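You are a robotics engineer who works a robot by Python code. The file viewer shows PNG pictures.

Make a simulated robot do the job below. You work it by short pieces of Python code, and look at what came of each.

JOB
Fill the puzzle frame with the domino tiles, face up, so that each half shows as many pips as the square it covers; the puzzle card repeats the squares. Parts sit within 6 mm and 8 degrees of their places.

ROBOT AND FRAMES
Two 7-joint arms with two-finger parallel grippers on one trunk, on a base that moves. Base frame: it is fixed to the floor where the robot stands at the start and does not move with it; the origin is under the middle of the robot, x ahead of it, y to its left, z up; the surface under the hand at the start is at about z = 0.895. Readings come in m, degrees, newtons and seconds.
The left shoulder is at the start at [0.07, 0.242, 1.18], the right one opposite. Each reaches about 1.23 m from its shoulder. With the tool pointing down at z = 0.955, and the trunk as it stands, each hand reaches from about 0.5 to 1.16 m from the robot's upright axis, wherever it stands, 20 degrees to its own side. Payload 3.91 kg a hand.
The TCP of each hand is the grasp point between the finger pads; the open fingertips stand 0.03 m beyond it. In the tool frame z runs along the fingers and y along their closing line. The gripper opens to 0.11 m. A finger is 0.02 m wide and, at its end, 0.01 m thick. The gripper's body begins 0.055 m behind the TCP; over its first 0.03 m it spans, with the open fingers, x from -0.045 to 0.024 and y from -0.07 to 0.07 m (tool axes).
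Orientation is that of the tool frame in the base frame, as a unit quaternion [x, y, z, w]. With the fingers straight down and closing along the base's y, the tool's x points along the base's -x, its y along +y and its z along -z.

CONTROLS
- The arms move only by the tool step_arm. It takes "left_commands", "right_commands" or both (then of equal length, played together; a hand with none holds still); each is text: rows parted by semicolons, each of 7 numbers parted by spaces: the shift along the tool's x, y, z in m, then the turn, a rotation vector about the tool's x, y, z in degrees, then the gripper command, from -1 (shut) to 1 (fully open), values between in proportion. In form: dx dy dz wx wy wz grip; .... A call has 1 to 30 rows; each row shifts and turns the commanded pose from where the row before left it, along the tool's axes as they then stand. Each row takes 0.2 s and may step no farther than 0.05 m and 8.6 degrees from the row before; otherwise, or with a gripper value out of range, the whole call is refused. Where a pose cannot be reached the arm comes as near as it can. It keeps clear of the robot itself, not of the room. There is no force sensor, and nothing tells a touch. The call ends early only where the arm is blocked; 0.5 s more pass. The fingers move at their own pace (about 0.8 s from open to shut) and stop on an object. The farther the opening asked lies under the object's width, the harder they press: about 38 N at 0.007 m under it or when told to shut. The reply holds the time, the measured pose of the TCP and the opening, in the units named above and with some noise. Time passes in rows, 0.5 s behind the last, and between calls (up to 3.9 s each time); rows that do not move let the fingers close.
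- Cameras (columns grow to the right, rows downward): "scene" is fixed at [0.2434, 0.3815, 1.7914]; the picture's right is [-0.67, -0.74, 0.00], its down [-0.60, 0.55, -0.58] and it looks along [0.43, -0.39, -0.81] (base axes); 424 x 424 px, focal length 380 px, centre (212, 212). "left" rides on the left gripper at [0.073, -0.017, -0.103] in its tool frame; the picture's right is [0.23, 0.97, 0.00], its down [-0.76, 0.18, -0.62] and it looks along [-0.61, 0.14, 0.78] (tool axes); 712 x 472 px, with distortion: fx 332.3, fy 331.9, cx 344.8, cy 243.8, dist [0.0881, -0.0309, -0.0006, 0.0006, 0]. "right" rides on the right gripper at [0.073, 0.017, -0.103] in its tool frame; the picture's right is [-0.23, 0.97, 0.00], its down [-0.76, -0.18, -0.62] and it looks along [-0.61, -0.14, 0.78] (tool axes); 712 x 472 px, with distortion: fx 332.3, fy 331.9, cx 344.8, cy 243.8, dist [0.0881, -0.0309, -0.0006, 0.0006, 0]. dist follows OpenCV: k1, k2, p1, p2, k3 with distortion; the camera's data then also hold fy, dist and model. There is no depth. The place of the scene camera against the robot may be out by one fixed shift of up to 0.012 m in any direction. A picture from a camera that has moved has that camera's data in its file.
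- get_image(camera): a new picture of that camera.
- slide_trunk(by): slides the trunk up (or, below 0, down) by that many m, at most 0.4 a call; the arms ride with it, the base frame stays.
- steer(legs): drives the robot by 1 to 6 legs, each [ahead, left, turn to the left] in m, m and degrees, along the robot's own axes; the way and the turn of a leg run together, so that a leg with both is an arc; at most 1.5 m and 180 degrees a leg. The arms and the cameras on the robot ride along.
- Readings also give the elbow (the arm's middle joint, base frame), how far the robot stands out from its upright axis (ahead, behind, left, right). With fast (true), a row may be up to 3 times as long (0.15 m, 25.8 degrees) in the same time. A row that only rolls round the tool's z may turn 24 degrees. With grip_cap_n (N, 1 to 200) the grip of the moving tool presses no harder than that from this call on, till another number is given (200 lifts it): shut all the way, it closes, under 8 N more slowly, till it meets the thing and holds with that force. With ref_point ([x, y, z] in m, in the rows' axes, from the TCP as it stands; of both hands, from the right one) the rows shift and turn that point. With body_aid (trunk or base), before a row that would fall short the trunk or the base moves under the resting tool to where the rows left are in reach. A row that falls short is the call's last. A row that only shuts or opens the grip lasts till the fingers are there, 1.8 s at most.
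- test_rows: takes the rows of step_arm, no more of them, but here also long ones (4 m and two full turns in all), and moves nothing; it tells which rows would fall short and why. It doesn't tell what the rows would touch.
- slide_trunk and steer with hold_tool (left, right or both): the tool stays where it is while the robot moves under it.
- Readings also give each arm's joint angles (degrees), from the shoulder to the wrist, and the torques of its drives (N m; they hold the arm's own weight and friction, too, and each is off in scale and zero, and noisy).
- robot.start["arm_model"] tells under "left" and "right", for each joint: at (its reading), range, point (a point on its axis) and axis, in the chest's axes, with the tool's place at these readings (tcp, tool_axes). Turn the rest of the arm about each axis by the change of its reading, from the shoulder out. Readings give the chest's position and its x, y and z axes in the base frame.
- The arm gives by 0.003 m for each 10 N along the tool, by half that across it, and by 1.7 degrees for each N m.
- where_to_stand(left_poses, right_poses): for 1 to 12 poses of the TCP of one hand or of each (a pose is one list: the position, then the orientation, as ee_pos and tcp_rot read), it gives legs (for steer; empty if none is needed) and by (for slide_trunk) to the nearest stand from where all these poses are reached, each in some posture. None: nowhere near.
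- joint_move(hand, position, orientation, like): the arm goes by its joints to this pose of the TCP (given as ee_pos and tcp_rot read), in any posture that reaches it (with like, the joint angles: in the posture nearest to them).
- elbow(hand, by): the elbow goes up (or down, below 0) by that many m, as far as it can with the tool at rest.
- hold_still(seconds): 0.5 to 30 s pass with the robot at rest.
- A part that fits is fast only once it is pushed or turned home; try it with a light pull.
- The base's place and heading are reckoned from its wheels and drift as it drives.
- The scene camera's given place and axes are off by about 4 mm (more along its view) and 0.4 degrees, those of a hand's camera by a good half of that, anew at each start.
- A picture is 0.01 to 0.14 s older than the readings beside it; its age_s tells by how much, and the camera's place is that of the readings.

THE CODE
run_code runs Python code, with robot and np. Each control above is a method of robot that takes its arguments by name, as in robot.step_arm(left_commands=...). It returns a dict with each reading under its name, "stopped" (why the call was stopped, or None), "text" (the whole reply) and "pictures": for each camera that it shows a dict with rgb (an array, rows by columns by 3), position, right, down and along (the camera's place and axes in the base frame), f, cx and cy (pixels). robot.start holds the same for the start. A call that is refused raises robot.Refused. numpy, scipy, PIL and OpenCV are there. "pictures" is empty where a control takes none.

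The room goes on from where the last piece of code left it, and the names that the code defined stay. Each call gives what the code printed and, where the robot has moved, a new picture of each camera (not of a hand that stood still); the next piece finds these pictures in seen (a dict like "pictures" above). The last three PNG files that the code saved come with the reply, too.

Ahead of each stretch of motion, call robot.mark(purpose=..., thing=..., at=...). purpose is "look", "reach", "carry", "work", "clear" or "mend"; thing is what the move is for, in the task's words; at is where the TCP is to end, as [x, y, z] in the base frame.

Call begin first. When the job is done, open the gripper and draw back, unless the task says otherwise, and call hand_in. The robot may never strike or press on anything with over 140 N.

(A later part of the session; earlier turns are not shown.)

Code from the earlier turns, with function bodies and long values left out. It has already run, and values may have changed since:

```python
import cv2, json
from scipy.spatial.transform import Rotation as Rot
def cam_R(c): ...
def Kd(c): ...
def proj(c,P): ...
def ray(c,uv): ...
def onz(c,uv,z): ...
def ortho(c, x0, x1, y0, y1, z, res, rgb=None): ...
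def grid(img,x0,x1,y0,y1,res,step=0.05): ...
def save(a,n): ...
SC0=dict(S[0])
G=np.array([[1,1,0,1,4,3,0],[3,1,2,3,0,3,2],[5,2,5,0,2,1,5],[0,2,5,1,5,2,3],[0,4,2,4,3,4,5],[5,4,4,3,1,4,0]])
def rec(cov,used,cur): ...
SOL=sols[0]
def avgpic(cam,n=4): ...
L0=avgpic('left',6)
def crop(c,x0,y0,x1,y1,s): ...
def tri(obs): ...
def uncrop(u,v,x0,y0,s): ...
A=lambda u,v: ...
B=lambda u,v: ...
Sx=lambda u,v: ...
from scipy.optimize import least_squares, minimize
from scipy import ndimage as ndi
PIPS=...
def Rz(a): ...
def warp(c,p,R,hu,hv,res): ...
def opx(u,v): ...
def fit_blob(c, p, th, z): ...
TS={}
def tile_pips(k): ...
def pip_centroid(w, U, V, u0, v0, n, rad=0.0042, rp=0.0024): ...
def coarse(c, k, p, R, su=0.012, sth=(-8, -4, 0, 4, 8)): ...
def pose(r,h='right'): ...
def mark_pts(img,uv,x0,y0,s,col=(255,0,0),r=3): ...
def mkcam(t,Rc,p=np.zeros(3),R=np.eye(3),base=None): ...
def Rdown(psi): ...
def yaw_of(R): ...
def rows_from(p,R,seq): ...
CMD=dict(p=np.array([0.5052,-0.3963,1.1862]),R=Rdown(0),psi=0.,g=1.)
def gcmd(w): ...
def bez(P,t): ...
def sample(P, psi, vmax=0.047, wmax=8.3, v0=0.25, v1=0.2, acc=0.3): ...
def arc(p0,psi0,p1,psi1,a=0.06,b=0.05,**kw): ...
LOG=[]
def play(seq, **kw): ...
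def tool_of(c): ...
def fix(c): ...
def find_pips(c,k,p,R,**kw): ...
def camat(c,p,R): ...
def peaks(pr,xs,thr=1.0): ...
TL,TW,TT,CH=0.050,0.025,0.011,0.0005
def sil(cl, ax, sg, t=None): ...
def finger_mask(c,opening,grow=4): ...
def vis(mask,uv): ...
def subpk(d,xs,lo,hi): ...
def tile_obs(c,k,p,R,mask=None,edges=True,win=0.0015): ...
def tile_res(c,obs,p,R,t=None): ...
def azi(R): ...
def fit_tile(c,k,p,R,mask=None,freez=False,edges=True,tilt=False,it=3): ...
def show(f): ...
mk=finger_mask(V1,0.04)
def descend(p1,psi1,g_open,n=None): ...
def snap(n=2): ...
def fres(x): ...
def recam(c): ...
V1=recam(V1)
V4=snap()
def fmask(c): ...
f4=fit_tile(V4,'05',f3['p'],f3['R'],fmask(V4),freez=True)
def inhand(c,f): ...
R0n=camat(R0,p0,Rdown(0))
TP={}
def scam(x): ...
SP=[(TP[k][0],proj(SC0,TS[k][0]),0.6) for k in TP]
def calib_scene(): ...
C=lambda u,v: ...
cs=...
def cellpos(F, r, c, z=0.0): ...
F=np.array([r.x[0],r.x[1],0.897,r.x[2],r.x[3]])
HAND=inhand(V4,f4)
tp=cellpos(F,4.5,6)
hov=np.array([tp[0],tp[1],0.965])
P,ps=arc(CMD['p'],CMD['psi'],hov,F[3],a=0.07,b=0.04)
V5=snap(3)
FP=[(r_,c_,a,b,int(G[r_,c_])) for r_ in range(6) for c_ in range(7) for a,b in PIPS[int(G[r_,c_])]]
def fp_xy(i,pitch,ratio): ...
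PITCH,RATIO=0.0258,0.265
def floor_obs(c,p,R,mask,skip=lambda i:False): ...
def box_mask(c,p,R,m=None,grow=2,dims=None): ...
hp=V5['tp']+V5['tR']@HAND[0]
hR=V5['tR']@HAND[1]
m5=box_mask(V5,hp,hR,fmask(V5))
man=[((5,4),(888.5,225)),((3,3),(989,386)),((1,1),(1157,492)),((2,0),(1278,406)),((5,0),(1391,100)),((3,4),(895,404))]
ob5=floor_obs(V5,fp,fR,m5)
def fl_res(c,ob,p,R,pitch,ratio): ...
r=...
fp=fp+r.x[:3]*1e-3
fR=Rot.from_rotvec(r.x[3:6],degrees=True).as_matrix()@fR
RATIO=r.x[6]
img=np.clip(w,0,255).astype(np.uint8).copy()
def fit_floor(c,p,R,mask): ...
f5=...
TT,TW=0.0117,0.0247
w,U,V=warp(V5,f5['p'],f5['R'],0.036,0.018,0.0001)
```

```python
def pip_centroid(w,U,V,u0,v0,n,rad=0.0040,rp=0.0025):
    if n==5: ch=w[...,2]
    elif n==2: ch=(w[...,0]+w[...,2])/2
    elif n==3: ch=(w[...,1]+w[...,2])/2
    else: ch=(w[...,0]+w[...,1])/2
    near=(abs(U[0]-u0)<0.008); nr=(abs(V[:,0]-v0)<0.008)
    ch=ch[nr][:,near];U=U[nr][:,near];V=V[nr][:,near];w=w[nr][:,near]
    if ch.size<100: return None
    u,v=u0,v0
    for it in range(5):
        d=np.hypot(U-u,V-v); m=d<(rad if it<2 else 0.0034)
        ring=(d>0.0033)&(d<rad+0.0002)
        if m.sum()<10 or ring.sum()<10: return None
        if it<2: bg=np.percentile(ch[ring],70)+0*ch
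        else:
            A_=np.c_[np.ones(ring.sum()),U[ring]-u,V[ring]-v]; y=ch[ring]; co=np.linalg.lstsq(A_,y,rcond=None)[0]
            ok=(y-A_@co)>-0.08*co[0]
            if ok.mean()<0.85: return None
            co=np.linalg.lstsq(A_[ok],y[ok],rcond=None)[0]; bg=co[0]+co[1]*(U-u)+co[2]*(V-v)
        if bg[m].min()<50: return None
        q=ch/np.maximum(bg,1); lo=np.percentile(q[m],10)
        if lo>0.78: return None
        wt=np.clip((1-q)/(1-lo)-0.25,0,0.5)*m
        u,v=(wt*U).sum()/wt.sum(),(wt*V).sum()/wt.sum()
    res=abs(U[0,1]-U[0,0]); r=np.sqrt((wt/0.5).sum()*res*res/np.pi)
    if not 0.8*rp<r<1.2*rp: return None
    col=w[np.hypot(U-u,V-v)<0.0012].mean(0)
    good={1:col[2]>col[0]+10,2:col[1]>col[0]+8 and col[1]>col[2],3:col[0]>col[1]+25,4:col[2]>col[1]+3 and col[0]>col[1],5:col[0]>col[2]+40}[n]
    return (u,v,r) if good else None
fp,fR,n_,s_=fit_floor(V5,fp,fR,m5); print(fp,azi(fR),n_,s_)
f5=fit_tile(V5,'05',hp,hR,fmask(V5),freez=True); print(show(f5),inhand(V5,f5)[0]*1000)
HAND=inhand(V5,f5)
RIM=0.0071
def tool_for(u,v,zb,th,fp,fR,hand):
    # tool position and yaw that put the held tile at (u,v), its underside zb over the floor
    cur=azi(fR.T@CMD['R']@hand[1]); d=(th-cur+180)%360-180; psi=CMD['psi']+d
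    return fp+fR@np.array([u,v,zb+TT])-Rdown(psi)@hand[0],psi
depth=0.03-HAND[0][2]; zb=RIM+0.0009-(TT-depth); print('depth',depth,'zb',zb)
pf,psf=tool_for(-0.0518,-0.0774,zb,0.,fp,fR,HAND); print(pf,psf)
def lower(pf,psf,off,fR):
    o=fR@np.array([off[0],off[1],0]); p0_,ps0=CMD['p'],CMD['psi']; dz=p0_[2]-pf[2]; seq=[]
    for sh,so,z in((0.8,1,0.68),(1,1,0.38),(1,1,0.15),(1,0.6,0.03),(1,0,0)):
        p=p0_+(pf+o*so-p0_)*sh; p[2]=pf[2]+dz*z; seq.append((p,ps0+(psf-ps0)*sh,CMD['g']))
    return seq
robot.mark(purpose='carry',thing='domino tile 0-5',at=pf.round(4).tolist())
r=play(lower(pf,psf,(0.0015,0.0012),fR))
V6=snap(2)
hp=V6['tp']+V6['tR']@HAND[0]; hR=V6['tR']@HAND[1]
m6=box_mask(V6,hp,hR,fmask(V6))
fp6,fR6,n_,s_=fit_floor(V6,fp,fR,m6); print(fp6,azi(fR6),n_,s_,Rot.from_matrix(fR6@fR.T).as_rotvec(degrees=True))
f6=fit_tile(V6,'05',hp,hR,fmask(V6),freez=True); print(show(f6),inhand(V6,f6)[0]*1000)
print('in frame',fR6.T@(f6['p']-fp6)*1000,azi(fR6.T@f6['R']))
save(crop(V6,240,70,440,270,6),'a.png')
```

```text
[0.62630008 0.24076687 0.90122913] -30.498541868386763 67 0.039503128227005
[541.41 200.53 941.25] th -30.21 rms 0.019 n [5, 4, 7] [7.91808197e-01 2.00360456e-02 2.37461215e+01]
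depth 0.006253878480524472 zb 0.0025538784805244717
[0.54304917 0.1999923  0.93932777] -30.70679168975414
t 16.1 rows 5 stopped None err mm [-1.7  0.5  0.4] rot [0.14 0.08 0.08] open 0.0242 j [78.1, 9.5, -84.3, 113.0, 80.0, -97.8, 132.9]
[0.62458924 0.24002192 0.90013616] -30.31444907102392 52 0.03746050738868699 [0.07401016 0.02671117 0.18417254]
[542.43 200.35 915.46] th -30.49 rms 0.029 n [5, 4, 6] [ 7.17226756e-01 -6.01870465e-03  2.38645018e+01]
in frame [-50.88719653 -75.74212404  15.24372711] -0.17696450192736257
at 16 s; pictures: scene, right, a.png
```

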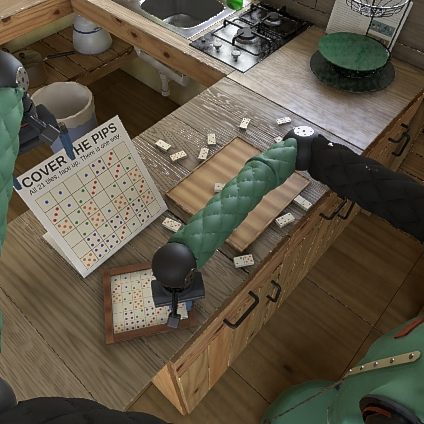

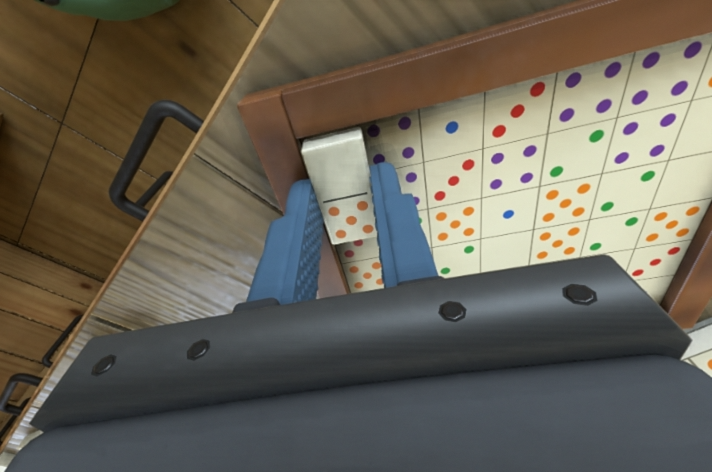

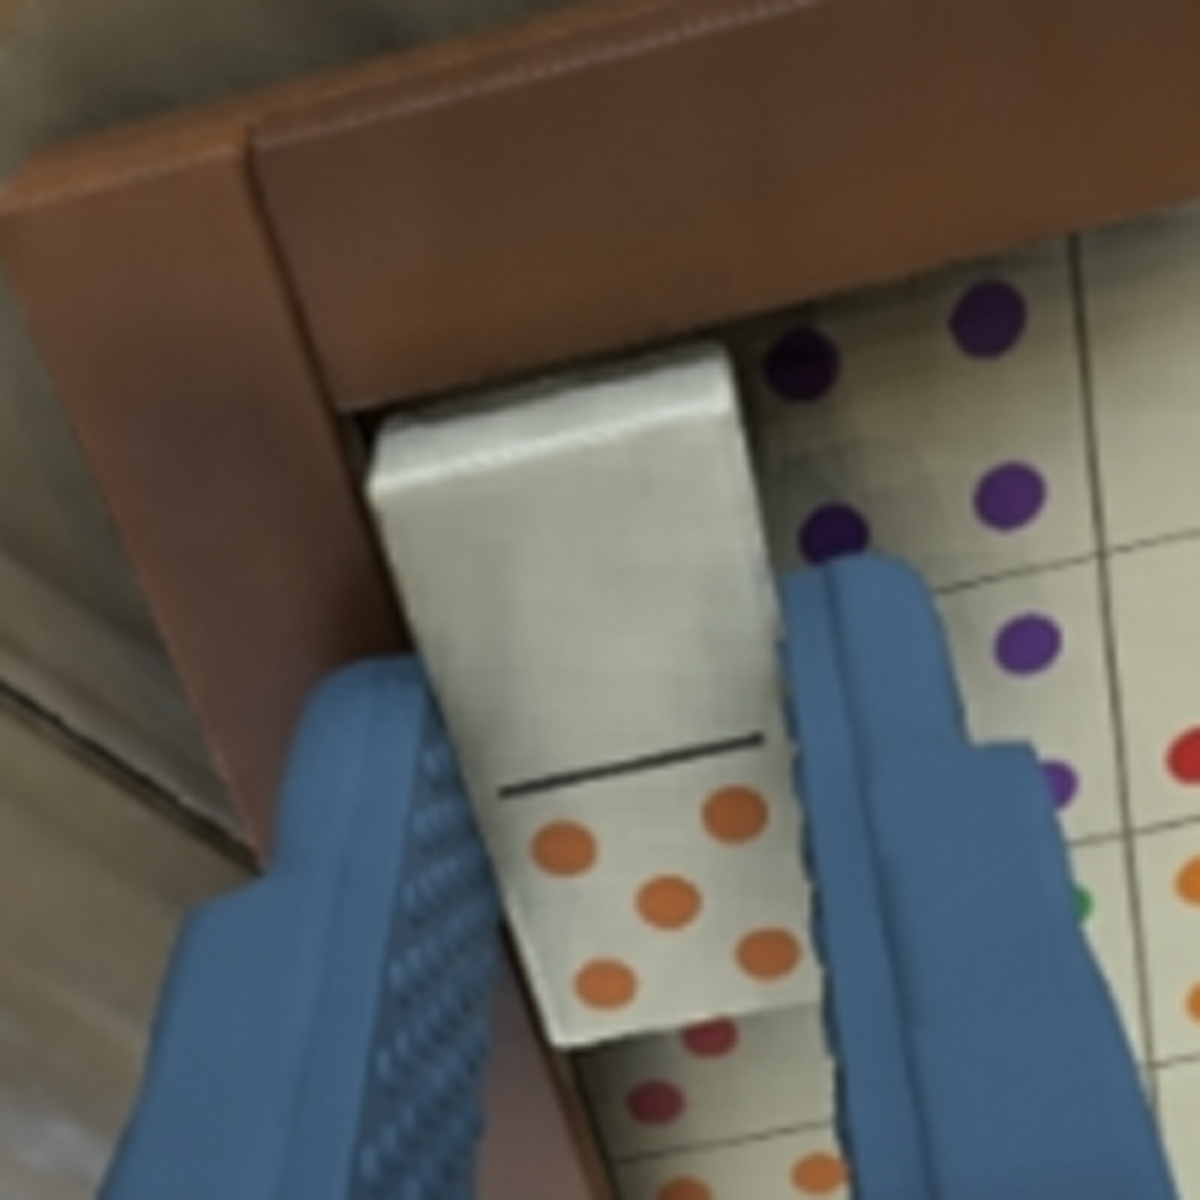

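```python
HAND=inhand(V6,f6)
pf,psf=tool_for(-0.0520,-0.0776,zb,0.,fp6,fR6,HAND); print((pf-CMD['p'])*1000,psf)
r=play([(pf,psf,CMD['g'])])
V7=snap(2)
hp=V7['tp']+V7['tR']@HAND[0]; hR=V7['tR']@HAND[1]
m7=box_mask(V7,hp,hR,fmask(V7))
fp7,fR7,n_,s_=fit_floor(V7,fp6,fR6,m7); print(fp7,azi(fR7),n_,s_,Rot.from_matrix(fR7@fR.T).as_rotvec(degrees=True))
f7=fit_tile(V7,'05',hp,hR,fmask(V7),freez=True); print(show(f7),inhand(V7,f7)[0]*1000)
print('in frame',fR7.T@(f7['p']-fp7)*1000,azi(fR7.T@f7['R']))
print('given-cmd',((V6['given']['position']-V6['position'])*1000).round(1),((V7['given']['position']-V7['position'])*1000).round(1))
```

```text
[-1.89729237 -1.04231972 -0.98765727] -30.529827187826783
t 16.7 rows 1 stopped None err mm [-2.1  0.1  1.6] rot [-0.03 -0.11 -0.21] open 0.0242 j [78.2, 9.5, -84.3, 113.4, 79.9, -97.9, 133.2]
[0.62301416 0.23903274 0.89901861] -30.314287669436926 53 0.03322885314608853 [0.18519877 0.18185306 0.18424893]
[540.53 199.32 914.48] th -30.32 rms 0.028 n [5, 4, 6] [ 7.23876845e-01 -1.06591831e-03  2.38561660e+01]
in frame [-51.19642634 -75.94305049  15.23513183] -0.00813193714480588
given-cmd [-2.3 -1.8  0.8] [-2.1 -1.4  1. ]
at 17 s; pictures: scene
```

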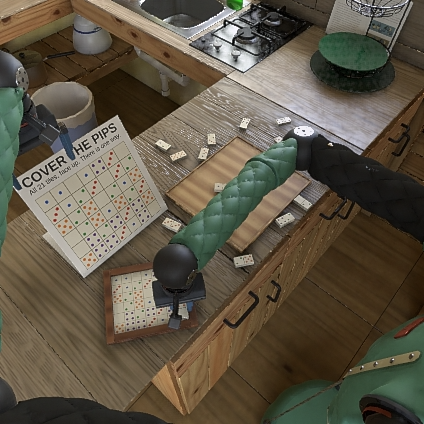

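```python
def flow(a,b,pts,win=31):
    ga=cv2.cvtColor(np.clip(a,0,255).astype(np.uint8),cv2.COLOR_RGB2GRAY);gb=cv2.cvtColor(np.clip(b,0,255).astype(np.uint8),cv2.COLOR_RGB2GRAY)
    p=np.array(pts,np.float32).reshape(-1,1,2); q,st,e=cv2.calcOpticalFlowPyrLK(ga,gb,p,None,winSize=(win,win),maxLevel=2,criteria=(3,50,0.001)); return (q-p).reshape(-1,2)
pts=[(245,175),(215,215),(330,40),(120,190),(165,100),(90,40),(245,100),(452,128),(555,175),(340,205)]
print(np.c_[pts,flow(V6['rgb'],V7['rgb'],pts)].round(2))
s=avgpic('scene',6)
print(flow(SC0['rgb'],s['rgb'],[(106,272),(110,340),(120,300),(125,325),(90,230),(60,330),(244,260)],15).round(2))
print(LOG[-3][1]['right_joint torques'],LOG[-2][1]['right_joint torques'],LOG[-1][1]['right_joint torques'],sep='\n')
for c,p_,R_ in((V5,fp,fR),(V7,fp7,fR7)):
    cl=R_.T@(c['position']-p_); print('cam in frame',cl*1000)
    w,U,V=warp(c,p_,R_,0.11,0.125,0.0001); g=w.mean(2)
    m=abs(U[0]-0.01)<0.004; print('left',[(float(a),b) for a,b in peaks(g[:,m].mean(1),V[:,0],0.25) if a>86])
    m=abs(U[0]+0.072)<0.002; print('right',[(float(a),b) for a,b in peaks(g[:,m].mean(1),V[:,0],0.25) if a<-86])
    m=abs(V[:,0]+0.02)<0.004; print('near',[(float(a),b) for a,b in peaks(g[m].mean(0),U[0],0.25) if a<-72])
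w,U,V=warp(V7,fp7,fR7,0.11,0.125,0.0002); save(np.rot90(w),'a.png')
```

```text
[[ 2.450e+02  1.750e+02  1.261e+01  7.690e+00]
 [ 2.150e+02  2.150e+02 -2.505e+01 -1.863e+01]
 [ 3.300e+02  4.000e+01 -2.051e+01  1.440e+01]
 [ 1.200e+02  1.900e+02  3.130e+00  7.600e-01]
 [ 1.650e+02  1.000e+02  3.160e+00  1.390e+00]
 [ 9.000e+01  4.000e+01  9.200e-01 -2.770e+00]
 [ 2.450e+02  1.000e+02  6.240e+00 -6.000e-01]
 [ 4.520e+02  1.280e+02  5.900e-01  6.100e-01]
 [ 5.550e+02  1.750e+02  1.300e-01  9.600e-01]
 [ 3.400e+02  2.050e+02 -3.300e-01  9.000e-02]]
pos sd [2.77555756e-17 0.00000000e+00 0.00000000e+00] [5.55111512e-17 0.00000000e+00 0.00000000e+00]
[[ 0.43  0.2 ]
 [ 0.58  0.39]
 [ 0.68  0.5 ]
 [ 0.69  0.41]
 [-0.   -0.  ]
 [-0.14 -0.16]
 [-0.09  0.09]]
[30.71, -2.52, 18.03, 4.16, 0.15, 0.12, 0.02]
[30.0, -4.42, 16.52, 5.12, 0.46, 0.1, 0.1]
[28.37, -2.92, 16.0, 6.04, 0.99, -0.05, 0.02]
cam in frame [-125.89722134  -61.12468232  168.17351605]
left [(111.7, 3.2), (110.8, 3.1), (109.8, 3.3), (97.3, 1.6), (96.2, -4.4), (94.6, -0.3), (91.1, -1.8), (90.1, 8.2), (88.5, 1.4), (86.5, -0.7)]
right [(-87.0, -0.5), (-88.0, -0.3), (-89.8, -1.7), (-90.6, 3.8), (-92.3, 2.7), (-93.6, -0.5), (-109.4, 0.4), (-110.2, -1.2), (-113.9, 0.5), (-118.5, -0.3), (-120.5, 1.0), (-121.6, 1.1), (-124.7, 0.3)]
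near [(-107.4, 4.5), (-103.7, -0.3), (-102.8, -0.4), (-101.9, -0.4), (-100.4, -0.6), (-98.5, -0.6), (-96.8, 1.7), (-95.5, -1.6), (-94.3, 4.0), (-93.6, -5.2), (-75.9, 3.5), (-75.1, -0.5), (-73.8, 1.5)]
cam in frame [-124.99674448  -58.6584298   143.2510698 ]
left [(94.7, 2.1), (92.8, 1.7), (91.1, -1.8), (90.1, 8.6), (88.1, 1.3), (86.6, -0.6)]
right [(-86.1, 0.7), (-87.6, -0.5), (-90.2, -6.8), (-91.1, -6.7), (-92.6, 3.7), (-97.7, 0.3), (-109.8, 0.3), (-110.6, -1.3), (-111.4, 0.3), (-114.3, 0.4), (-119.6, 1.2), (-120.4, 0.9), (-122.9, 0.3)]
near [(-107.3, 4.2), (-102.5, -0.6), (-101.0, -0.4), (-100.1, -0.5), (-98.4, -0.5), (-97.0, 1.4), (-96.1, 1.6), (-95.5, -2.1), (-94.1, 3.0), (-93.4, -5.1), (-75.7, 3.5), (-73.8, 1.2), (-72.8, 0.3)]
at 17 s; pictures: a.png
```

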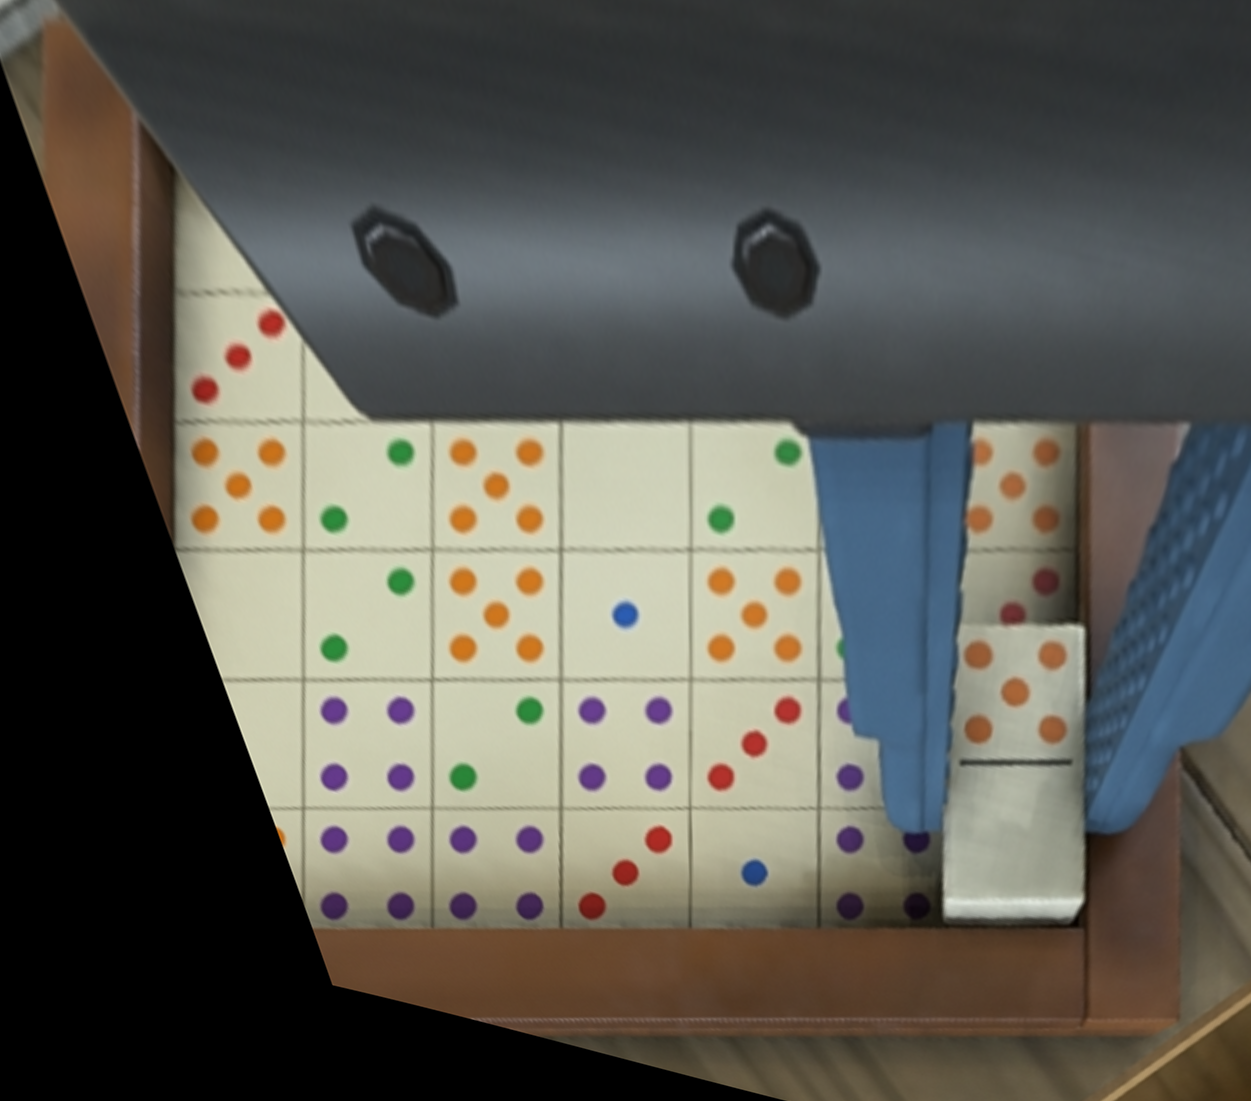

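```python
robot.mark(purpose='mend',thing='domino tile 0-5',at=(CMD['p']+[0,0,0.003]).round(4).tolist())
p1_=CMD['p']+np.array([0,0,0.0029]); p2_=p1_+fR7@np.array([-0.0004,-0.0012,0])
r=play([(p1_,CMD['psi'],CMD['g']),(p2_,CMD['psi'],CMD['g'])])
V8=snap(2)
hp=V8['tp']+V8['tR']@HAND[0]; hR=V8['tR']@HAND[1]
m8=box_mask(V8,hp,hR,fmask(V8))
fp8,fR8,n_,s_=fit_floor(V8,fp7+[0,0,0.002],fR7,m8); print(fp8,azi(fR8),n_,s_,Rot.from_matrix(fR8@fR.T).as_rotvec(degrees=True))
f8=fit_tile(V8,'05',hp,hR,fmask(V8),freez=True); print(show(f8),inhand(V8,f8)[0]*1000)
print('in frame',fR8.T@(f8['p']-fp8)*1000,azi(fR8.T@f8['R']))
print('given-cmd',((V8['given']['position']-V8['position'])*1000).round(1))
s2=avgpic('scene',6)
print(flow(s['rgb'],s2['rgb'],[(106,272),(110,340),(120,300),(125,325),(90,230)],15).round(2))
print(r['right_joint torques'])
```

```text
t 17.5 rows 2 stopped None err mm [-3.1 -0.9  0.2] rot [ 0.03  0.11 -0.21] open 0.0242 j [78.1, 9.6, -84.2, 113.6, 80.1, -98.0, 133.3]
[0.62339339 0.23920125 0.90147816] -30.309503720050333 54 0.04312120601275023 [0.14724299 0.04800683 0.1891512 ]
[539.58 198.48 917.37] th -30.32 rms 0.026 n [5, 4, 6] [ 7.13974555e-01 -2.49753439e-03  2.38757266e+01]
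in frame [-51.79906532 -77.46824286  15.82409686] -0.014784802831505664
given-cmd [-2.3 -0.2 -1.5]
pos sd [2.77555756e-17 0.00000000e+00 0.00000000e+00] [5.55111512e-17 0.00000000e+00 0.00000000e+00]
[[ 0.08  0.04]
 [ 0.12 -0.05]
 [ 0.08  0.  ]
 [ 0.07  0.04]
 [ 0.   -0.  ]]
[30.24, -2.71, 18.35, 3.99, 0.15, 0.17, 0.04]
at 18 s; pictures: scene
```

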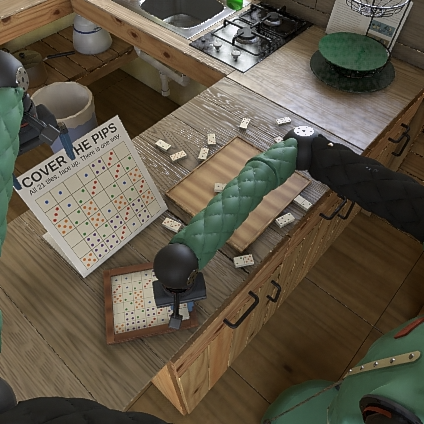

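```python
robot.mark(purpose='clear',thing='domino tile 0-5',at=CMD['p'].round(4).tolist())
r=play([(CMD['p'],CMD['psi'],gcmd(0.036))])
V9=snap(3)
hp=V9['tp']+V9['tR']@HAND[0]-[0,0,0.003]
m9=box_mask(V9,hp,hR,fmask(V9))
fp9,fR9,n_,s_=fit_floor(V9,fp8,fR8,m9); print(fp9,azi(fR9),n_,s_)
s_,pp,RR_=coarse(V9,'05',hp,hR,su=0.004,sth=(-2,-1,0,1,2))
f9=fit_tile(V9,'05',pp,RR_,fmask(V9),freez=True); print(show(f9),inhand(V9,f9)[0]*1000)
print('in frame',fR9.T@(f9['p']-fp9)*1000,azi(fR9.T@f9['R']))
save(crop(V9,240,70,440,270,6),'a.png')
```

```text
t 18.1 rows 1 stopped None err mm [-3.6 -0.2 -0.2] rot [ 0.03  0.11 -0.21] open 0.0363 j [78.1, 9.7, -84.2, 113.6, 80.2, -98.0, 133.3]
[0.62362032 0.23977742 0.90104047] -30.30327724265333 52 0.04405359424408873
[540.42 199.33 914.37] th -30.79 rms 0.034 n [5, 4, 15] [ 0.42543701  1.16066498 26.87498284]
in frame [-51.41407521 -76.89499019  13.3730951 ] -0.48953444255531875
at 18 s; pictures: scene, right, a.png
```

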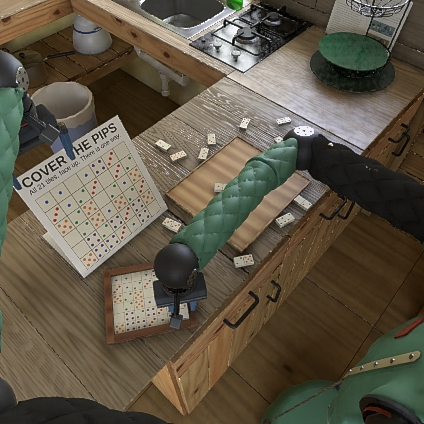

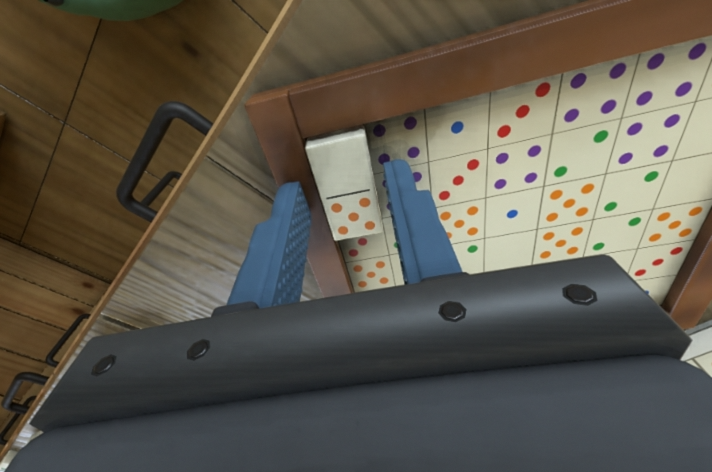

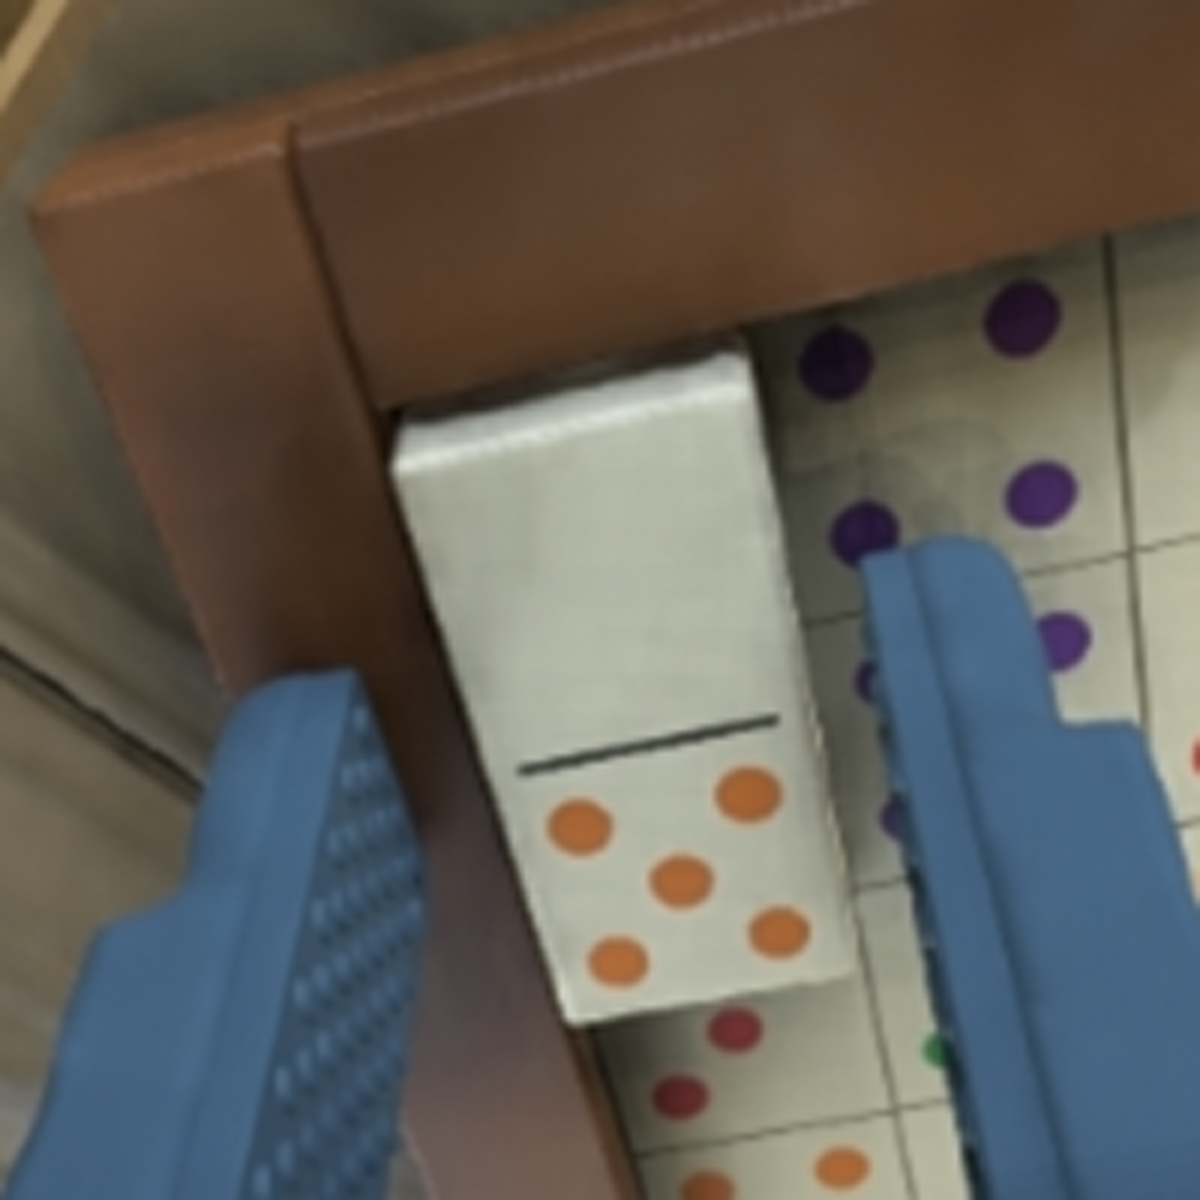

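```python
PITCH=0.0255; RATIO=0.26; TT,TW,CH=0.012,0.025,0.0009; RIM=0.0075
def rescale(c,p): return c['position']+(p-c['position'])*0.0255/0.0258
fp9,fR9,n_,s_=fit_floor(V9,rescale(V9,fp9),fR9,m9); print(fp9,azi(fR9),n_,s_)
f9=fit_tile(V9,'05',f9['p'],f9['R'],fmask(V9),freez=True); print(show(f9)); print('in frame',fR9.T@(f9['p']-fp9)*1000,azi(fR9.T@f9['R']))
f9b=fit_tile(V9,'05',f9['p'],f9['R'],fmask(V9),freez=True,edges=False); print('in frame',fR9.T@(f9b['p']-fp9)*1000,azi(fR9.T@f9b['R']))
f=fit_tile(V1,'05',np.array([0.615,-0.137,0.9108]),Rz(104.7),mk,freez=True); print(show(f)); print((f['r'][14:]/0.35).round(2))
fp5,fR5,_,_=fit_floor(V5,rescale(V5,fp),fR,m5); print(fp5)
for rc,uv in cs[::2]: SP.append((fp5+fR5@np.array([(2.5-rc[0])*PITCH,(3-rc[1])*PITCH,0]),uv,0.3))
SC=calib_scene()
for k in ('12','55','13','23','04','44','33','34','25'):
    TP[k]=(onz(SC,proj(SC0,TS[k][0]),0.905)[0],TS[k][1]); print(k,TP[k])
L0n=L0
pts=np.array([tri([(SC,Sx(*s)),(L0n,l)])[0] for s,l in [((250,583),(365,164)),((332,526),(319,159)),((487,421),(221,147)),((385,602),(322,121)),((631,321),(113,131)),((716,467),(141,56)),((625,635),(244,39))]])
cb=onz(SC,[Sx(474,1038),Sx(978,626),Sx(226,786)],0.894); print(cb)
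allp=np.r_[pts,cb[:2]]; c_=allp.mean(0); nrm=np.linalg.svd(allp-c_)[2][2]; print(nrm,((allp-c_)@nrm).round(4))
def onplane(c,uv): d=ray(c,uv)[0]; return c['position']+d*((c_-c['position'])@nrm)/(d@nrm)
CARD=np.array([cb[0],cb[1],onplane(SC,Sx(676,58)),onplane(L0n,(412,265))]); print(CARD)
B2=lambda u,v:uncrop(u,v,640,200,6)
print(onz(R0n,[B2(372,797),B2(426,783),B2(316,806)],0.905), onz(R0n,[B2(175,657),B2(372,120)],0.895))
s_,p_,R_=coarse(R0n,'15',onz(R0n,[B2(372,797)],0.905)[0],Rz(-75),su=0.003,sth=range(-15,16,3)); print(s_,p_,azi(R_))
save(warp(R0n,p_,R_,0.06,0.05,0.0002)[0],'a.png')
```

```text
[0.62202125 0.23989967 0.9027071 ] -30.311449270009597 52 0.1034153739151555
[540.43 199.32 914.37] th -30.79 rms 0.029 n [5, 4, 15]
in frame [-49.94526461 -76.20797117  11.70397095] -0.47961699442681344
in frame [-49.85473715 -76.21325502  11.54813268] -0.5353485410014229
[ 614.98 -136.82  910.82] th 104.77 rms 0.048 n [5, 4, 18]
[ 0.12  0.2   0.13  0.01  0.06  0.02 -0.01 -0.3  -0.29 -0.37 -0.2  -0.3
 -0.02  0.02 -0.04 -0.    0.02 -0.12]
[0.62468827 0.24090177 0.90316579]
[-0.0044  0.0031  0.0044 -0.2502  0.0981 -0.5133] 0.39571499705490926
12 (array([ 1.01904261, -0.1191624 ,  0.905     ]), np.float64(-168.34558729706396))
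55 (array([ 0.94708688, -0.12419312,  0.905     ]), np.float64(-101.40393363397477))
13 (array([ 0.89837868, -0.1908849 ,  0.905     ]), np.float64(-55.122633200259855))
23 (array([ 0.93105051, -0.25607855,  0.905     ]), np.float64(140.23486586632728))
04 (array([ 0.91046128, -0.39474512,  0.905     ]), np.float64(-62.291552896487715))
44 (array([ 0.82886443, -0.50447695,  0.905     ]), np.float64(-113.86500575568773))
33 (array([0.75352539, 0.05985902, 0.905     ]), np.float64(-160.7690704108618))
34 (array([0.64579583, 0.01797916, 0.905     ]), np.float64(129.88474395621154))
25 (array([ 0.53521402, -0.00711156,  0.905     ]), np.float64(-120.06068261280167))
[[0.78293992 0.33027477 0.894     ]
 [0.80765742 0.03115509 0.894     ]
 [0.97225202 0.34643372 0.894     ]]
[-0.87167918 -0.08061438  0.48340122] [ 0.0017  0.0016 -0.004   0.0002 -0.0012  0.0006  0.0025 -0.002   0.0005]
[[0.78293992 0.33027477 0.894     ]
 [0.80765742 0.03115509 0.894     ]
 [0.95519118 0.04357184 1.16097994]
 [0.92719997 0.3441736  1.16063544]]
[[1.06479918 0.11371725 0.905     ]
 [1.06075598 0.12579726 0.905     ]
 [1.06620897 0.10011245 0.905     ]] [[0.99992638 0.05139006 0.895     ]
 [0.80677675 0.03188278 0.895     ]]
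0.30323028564453125 [1.06325871 0.11134513 0.905     ] -78.00000000000001
at 18 s; pictures: a.png
```

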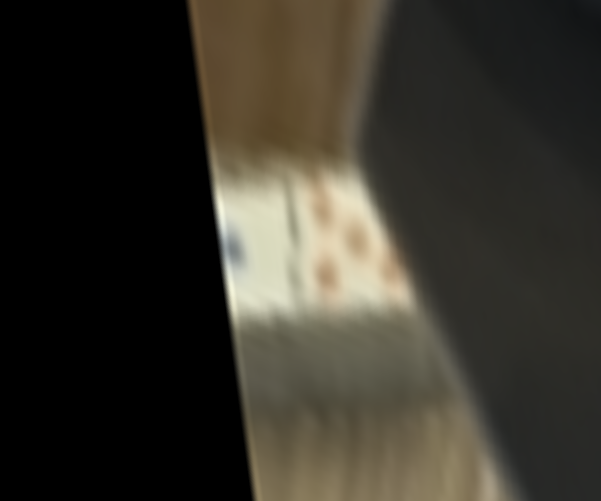

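```python
ob=floor_obs(V5,fp5,fR5,m5)
r=least_squares(lambda x:fl_res(V5,ob,fp5+x[:3]*1e-3,Rot.from_rotvec(x[3:6],degrees=True).as_matrix()@fR5,PITCH,x[6]),np.r_[np.zeros(6),RATIO]); RATIO=r.x[6]; print(RATIO,r.fun.std())
TT=0.0118
fp9,fR9,n_,s_=fit_floor(V9,fp9,fR9,m9)
FRM=[fp9,fR9]
PL={'05':np.r_[(fR9.T@(f9['p']-fp9))[:2],azi(fR9.T@f9['R'])]}; print(PL)
TP['05']=None; TP['15']=(np.array([1.064,0.113,0.905]),-78.)
SLOT={}
for a,b,k in SOL:
    if G[a]>G[b]: a,b=b,a
    d=np.array([-(b[0]-a[0]),-(b[1]-a[1])]); SLOT['%d%d'%k]=dict(r=(a[0]+b[0])/2,c=(a[1]+b[1])/2,th=float(np.degrees(np.arctan2(d[1],d[0]))),vert=a[1]==b[1],cells=(a,b))
def nominal(k): s=SLOT[k]; return np.array([(2.5-s['r'])*PITCH,(3-s['c'])*PITCH])
def packed(k,al=0.0001): s=SLOT[k]; return np.array([-3*PITCH+(5.5-s['r'])*(0.025+al),-3.5*PITCH+(6.5-s['c'])*(0.025+al)])
def corners(q): return np.array([[x,y] for x,y in((-TL/2,-TW/2),(TL/2,-TW/2),(TL/2,TW/2),(-TL/2,TW/2))])@Rz(q[2])[:2,:2].T+q[:2]
HP=np.array([[x,y,z] for x in(-0.025,0.025) for y in(-0.03,0.03) for z in(0.037,0)]+[[x,y,z] for x in(-0.045,0.03) for y in(-0.072,0,0.072) for z in(-0.053,-0.09,-0.13)]+[[x,y,z] for x in(0.06,0.11) for y in(-0.012,0.046) for z in(-0.085,-0.15)]+[[0.06*np.cos(a),0.06*np.sin(a),z] for a in np.arange(0,6.2,0.8) for z in(-0.16,-0.2,-0.24)])
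from scipy.spatial import cKDTree
s_,t_=np.meshgrid(np.linspace(0,1,61),np.linspace(0,1,61));s_=s_.reshape(-1,1);t_=t_.reshape(-1,1)
CT=cKDTree((CARD[0]*(1-s_)+CARD[1]*s_)*(1-t_)+(CARD[3]*(1-s_)+CARD[2]*s_)*t_)
def clear(seq): return min(CT.query(p+HP@(Rdown(a) if np.isscalar(a) else a).T)[0].min() for p,a,*_ in seq)
def arc2(p0,psi0,p1,psi1,a=0.06,b=0.04,need=0.04):
    t=np.linspace(0,1,400);up=np.array([0,0,1.])
    for bow in np.arange(0,0.2,0.01):
        P=bez([p0,p0+up*a,p1+up*b,p1],t); h=3*t**2-2*t**3; P=P+np.outer(4*h*(1-h),[-0.75*bow,-0.66*bow,0])
        P,ps=sample(P,psi0+(psi1-psi0)*h,v0=0.2,v1=0.12,acc=0.3); cl=clear(zip(P,ps))
        if cl>=min(need,clear([(p0,psi0),(p1,psi1)])-0.002): break
    print('bow',round(bow,2),'card clearance',round(cl,3)); return P,ps
def nm(k): return 'domino tile %s-%s'%(k[0],k[1])
def wrap(a,ref=0.,per=360.): return ref+(a-ref+per/2)%per-per/2
GD=0.0052; OPEN=0.034; ST={}
def go_hover(k,psi_hint,ends=False,h=0.022):
    p,th=TP[k]; psi=wrap(th+(90 if ends else 0),psi_hint,180)
    ST.clear(); ST.update(k=k,ends=ends,open=(0.059 if ends else OPEN))
    robot.mark(purpose='reach',thing=nm(k),at=(p+[0,0,0.03-GD]).round(4).tolist())
    P,ps=arc2(CMD['p'],CMD['psi'],p+[0,0,0.03+h],psi)
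    play([(q,a,CMD['g'] if i<2 else gcmd(ST['open'])) for i,(q,a) in enumerate(zip(P,ps))])
    return look_tile()
def look_tile(su=0.010):
    k=ST['k'];p,th=TP[k]; c=snap(2)
    s,q,R=coarse(c,k,p,Rz(th),su=su,sth=np.arange(-6,6.1,1.5)); f=fit_tile(c,k,q,R,fmask(c),freez=True)
    print(k,'match %.2f'%s,show(f),'shift',((f['p']-p)*1000).round(1)); TP[k]=(f['p'],f['th']); ST['c']=c; ST['f']=f; return c,f
c,f=go_hover('44',66)
```

```text
0.25823939503905224 0.0354352984441802
{'05': array([-0.04994225, -0.07619315, -0.4895085 ])}
bow 0.0 card clearance 0.161
t 23.2 rows 20 stopped None err mm [-3.2  0.7  2.6] rot [0.   0.   0.04] open 0.0339 j [79.9, 61.7, -78.4, 90.0, 84.8, -92.0, -38.6]
44 match 0.90 [ 829.31 -505.3   904.36] th -113.58 rms 0.026 n [8, 4, 18] shift [ 0.4 -0.8 -0.6]
at 23 s; pictures: scene, right
```

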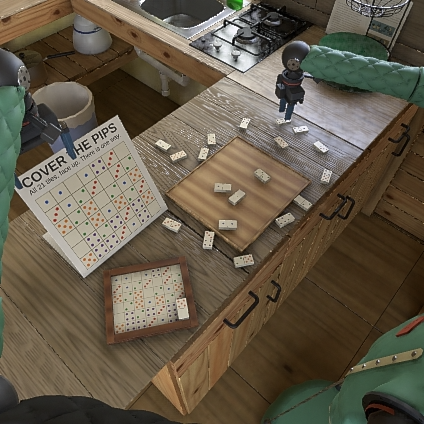

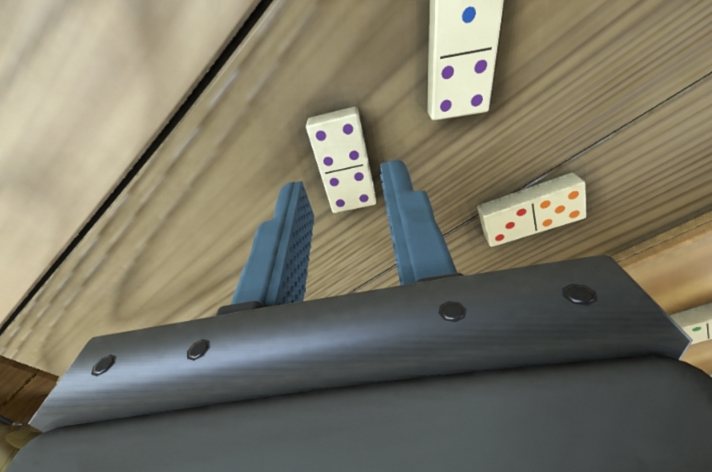

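```python
def grasp():
    k=ST['k'];p,th=TP[k]; psi=wrap(th+(90 if ST['ends'] else 0),CMD['psi'],180); gp=p+[0,0,0.03-GD]
    robot.mark(purpose='reach',thing=nm(k),at=gp.round(4).tolist())
    p0_,ps0=CMD['p'],CMD['psi']
    play([(p0_+(gp-p0_)*np.array([sh,sh,sz]),ps0+(psi-ps0)*sh,CMD['g']) for sh,sz in((0.7,0.3),(1,0.68),(1,0.93),(1,1))])
    c=snap(1); f=fit_tile(c,k,p,Rz(th),fmask(c),freez=True); h=inhand(c,f); print('before closing',show(f),(h[0]*1000).round(2))
    ok=abs(h[0][0])<0.003 and abs(h[0][1])<0.002 and 0.0225<h[0][2]<0.0258
    if not ok: print('NOT CLOSED'); TP[k]=(f['p'],f['th']); return False
    return shut(f)
def shut(f):
    k=ST['k']; wd=TL if ST['ends'] else TW
    r=play([(CMD['p'],CMD['psi'],gcmd(wd-0.007))],grip_cap_n=12)
    if abs(r['right_opening']-wd+0.0007)>0.0012: print('BAD OPENING'); return False
    c=snap(2); f=fit_tile(c,k,f['p'],f['R'],fmask(c),freez=True); ST['hand']=inhand(c,f); print('in hand',show(f),(ST['hand'][0]*1000).round(2)); return True
def half(k): return np.array([TL/2,TW/2]) if SLOT[k]['vert'] else np.array([TW/2,TL/2])
def bbox(q): c=corners(q); return c.min(0),c.max(0)
def plan_slot(k,psi_rel,ends,off=0.0013):
    # entry point, end point and fingertip height in frame axes
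    h=half(k); fin=packed(k); lo=np.array([-3*PITCH,-3.5*PITCH]); hi=-lo.copy(); mine=SLOT[k]['cells']
    for j,q in PL.items():
        a,b=bbox(q)
        for (r_,c_) in SLOT[j]['cells']:
            for (r2,c2) in mine:
                if r_==r2+1 and c_==c2: lo[0]=max(lo[0],b[0])
                if r_==r2-1 and c_==c2: hi[0]=min(hi[0],a[0])
                if c_==c2+1 and r_==r2: lo[1]=max(lo[1],b[1])
                if c_==c2-1 and r_==r2: hi[1]=min(hi[1],a[1])
    a=np.maximum(lo+h,fin); b=hi-h; ent=np.minimum(a+off,(lo+h+b)/2)
    from shapely_free import overlap
    tip=RIM+0.001; Rf=Rz(psi_rel)[:2,:2]; wd=TL if ends else TW
    for sg in(-1,1):
        fg=np.array([[x,sg*y] for x,y in((-0.0125,wd/2-0.001),(0.0125,wd/2-0.001),(0.0125,wd/2+0.019),(-0.0125,wd/2+0.019))])@Rf.T+fin
        if any(overlap(fg,corners(q)) for q in PL.values()): tip=TT+0.001
    print('slot',k,'free range u',((lo+h)[0]*1000).round(2),(b[0]*1000).round(2),'v',((lo+h)[1]*1000).round(2),(b[1]*1000).round(2),'entry',(ent*1000).round(2),'end',(fin*1000).round(2),'tip',tip)
    return ent,fin,tip
import types,sys
m_=types.ModuleType('shapely_free'); m_.overlap=lambda a,b: cv2.intersectConvexConvex((a*1000).astype(np.float32),(b*1000).astype(np.float32))[0]>0; sys.modules['shapely_free']=m_
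def tool_at(uv,tip,th,psi_hint):
    fp_,fR_=FRM; hand=ST['hand']; per=180 if ST['k'][0]==ST['k'][1] else 360
    rel=azi(Rdown(0)@hand[1]); psi=wrap(azi(fR_)+th-rel,psi_hint,per)
    top=tip+0.03-hand[0][2]
    return fp_+fR_@np.array([uv[0],uv[1],top])-Rdown(psi)@hand[0],psi
def carry(psi_hint,h=0.013):
    k=ST['k']; ent,fin,tip=plan_slot(k,psi_hint-azi(FRM[1]),ST['ends'])
    p,psi=tool_at(ent,TT+0.001+h,SLOT[k]['th'],psi_hint); assert abs(psi-psi_hint)<20,psi
    robot.mark(purpose='carry',thing=nm(k),at=tool_at(fin,tip,SLOT[k]['th'],psi_hint)[0].round(4).tolist())
    P,ps=arc2(CMD['p'],CMD['psi'],p,psi,a=0.075,b=0.045)
    r=play([(q,a,CMD['g']) for q,a in zip(P,ps)])
    return see(held=True)
def tile_world(q,fp_,fR_): return fp_+fR_@np.array([q[0],q[1],TT]),fR_@Rz(q[2])
def line_ends(c,p,R,mask):
    w,U,V=warp(c,p,R,0.004,0.014,0.0001); g=w.mean(2); us=U[0]; vs=V[::-1,0]
    pr=(g[:,abs(us)<0.0005].mean(1)/g[:,(abs(us)>0.0014)&(abs(us)<0.0024)].mean(1))[::-1]; d=ndi.gaussian_filter1d(pr,3,order=1)
    a=subpk(d,vs,0.0088,0.0114); b=subpk(-d,vs,-0.0114,-0.0088)
    if a and b and min(a[1],b[1])>0.015 and abs(a[0]-b[0]-0.0203)<0.0007 and all(vis(mask,proj(c,p+R[:,1]*x)) for x in(0.0113,-0.0113)):
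        return [('m',0,proj(c,p+R[:,1]*(a[0]+b[0])/2))]
    return []
def tile_res(c,obs,p,R,t=None):
    cl=R.T@(c['position']-p); D=ray(c,[o[2] for o in obs])@R; Q=cl+D*(-cl[2]/D[:,2])[:,None]; r=[]
    for o,q in zip(obs,Q):
        if o[0]=='p': r+=[(q[0]-o[1][0]),(q[1]-o[1][1])]
        elif o[0]=='l': r.append(q[0]*0.8)
        elif o[0]=='m': r.append(q[1]*0.5)
        else: r.append((q[o[1][0]]*o[1][1]-sil(cl,*o[1],t))*0.35)
    return np.array(r)*1000
def see(held=False,new=None,c=None,verbose=True):
    c=snap(2) if c is None else c; m0=fmask(c); ST['c']=c
    if held:
        hp=c['tp']+c['tR']@ST['hand'][0]; hR=c['tR']@ST['hand'][1]
        f=fit_tile(c,ST['k'],hp,hR,m0,freez=False,edges=False); 
        if f is not None and np.linalg.norm(f['p']-hp)<0.002:
            print('held',show(f),'slip',((f['p']-hp)*1000).round(2),round(wrap(f['th']-azi(hR)),2)); ST['hand']=inhand(c,f); hp,hR=f['p'],f['R']
        else: print('HELD FIT FAILED',show(f))
        m0=box_mask(c,hp,hR,m0)
    fp_,fR_=FRM; pl={k:q.copy() for k,q in PL.items()}
    for it in range(2):
        m=m0.copy()
        for q in pl.values(): m=box_mask(c,*tile_world(q,fp_,fR_),m,grow=1)
        fo=floor_obs(c,fp_,fR_,m); to={}
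        for k,q in pl.items():
            p_,R_=tile_world(q,fp_,fR_); o=tile_obs(c,k,p_,R_,m0,edges=False,win=0.0022 if it==0 else 0.001)
            if it: o+=line_ends(c,p_,R_,m0)
            if o: to[k]=o
        ks=list(to); ro=rim_obs(c,fp_,fR_,m,pl) if 'rim_obs' in globals() else []
        def un(x): return FRM[0]+x[:3]*1e-3,Rot.from_rotvec(x[3:6],degrees=True).as_matrix()@FRM[1]
        def res(x):
            p_,R_=un(x); out=[x[:3]/3*0.05,x[3:6]/0.3*0.05]
            if fo: out.append(fl_res(c,fo,p_,R_,PITCH,RATIO)*0.6)
            if ro: out.append(rim_res(c,ro,p_,R_))
            for i,k in enumerate(ks):
                d=x[6+3*i:9+3*i]; out+=[tile_res(c,to[k],*tile_world(PL[k]+d*[1e-3,1e-3,1],p_,R_)),d*(0.02 if k==new else 0.08)]
            return np.concatenate(out)
        s=least_squares(res,np.zeros(6+3*len(ks)),loss='soft_l1',f_scale=0.08); fp_,fR_=un(s.x)
        for i,k in enumerate(ks): pl[k]=PL[k]+s.x[6+3*i:9+3*i]*[1e-3,1e-3,1]
    print('frame',(fp_*1000).round(2),round(azi(fR_),2),'moved',s.x[:6].round(2),'floor pips',len(fo),'rim',len(ro),'rms %.3f'%np.sqrt((s.fun**2).mean()))
    for i,k in enumerate(ks):
        d=s.x[6+3*i:9+3*i]; rr=tile_res(c,to[k],*tile_world(pl[k],fp_,fR_)); rms=np.sqrt((rr**2).mean())
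        if k==new or abs(d).max()>0.25 or rms>0.1: print('  ',k,'from packed',((pl[k][:2]-packed(k))*1000).round(2),'yaw',round(wrap(pl[k][2],0,90),2),'change',d.round(2),'n',len(to[k]),'rms %.3f'%rms)
    FRM[:]=[fp_,fR_]; PL.update(pl)
    if held:
        q=fR_.T@(hp-fp_); ST['q']=np.r_[q[:2],azi(fR_.T@hR)]
        print('held from packed',((q[:2]-packed(ST['k']))*1000).round(2),'yaw',round(wrap(ST['q'][2],0,90),2),'fingertips over floor',round((fR_.T@(c['tp']+c['tR'][:,2]*0.03-fp_))[2]*1000,2))
    return c
def top_view(c,name='a.png',res=0.0002):
    fp_,fR_=FRM; w,U,V=warp(c,fp_+fR_[:,2]*TT,fR_,0.1,0.115,res); img=np.clip(w,0,255).astype(np.uint8).copy()
    for q in PL.values():
        for u,v in corners(q): cv2.circle(img,(int(round((u+0.1)/res)),int(round((0.115-v)/res))),2,(255,0,0),-1)
    save(np.rot90(img),name)
if grasp(): c=carry(-30); top_view(c)
```

```text
t 24.4 rows 4 stopped None err mm [-2.8 -0.1  1. ] rot [ 0.    0.   -0.25] open 0.0339 j [77.9, 61.6, -78.7, 89.6, 83.9, -90.0, -38.9]
before closing [ 829.18 -504.52  904.92] th -113.27 rms 0.033 n [8, 4, 18] [-0.66  0.43 24.24]
t 25.4 rows 1 stopped None err mm [-2.6 -0.1  0.8] rot [ 0.29  0.19 -0.09] open 0.0244 j [77.8, 61.5, -78.6, 89.4, 84.1, -90.1, -39.0]
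in hand [ 829.52 -504.89  905.14] th -113.51 rms 0.031 n [7, 4, 9] [-0.46 -0.03 24.01]
slot 44 free range u -51.5 51.5 v -50.98 76.75 entry [-50.1  -49.68] end [-51.4 -51.6] tip 0.012799999999999999
bow 0.0 card clearance 0.15
t 30.8 rows 21 stopped None err mm [-2.4  1.4  1.5] rot [-0.05  0.25  0.35] open 0.0243 j [79.4, 6.9, -83.2, 109.8, 81.5, -98.6, 131.6]
held [553.77 222.26 934.48] th 149.70 rms 0.022 n [8, 4, 0] slip [ 0.1  -0.03  0.  ] 0.0
frame [621.69 237.53 901.92] -30.79 moved [-0.31 -2.38 -0.81  0.04 -0.12 -0.49] floor pips 55 rim 0 rms 0.022
held from packed [0.93 3.78] yaw 0.49 fingertips over floor 26.76
at 31 s; pictures: scene, right, a.png
```

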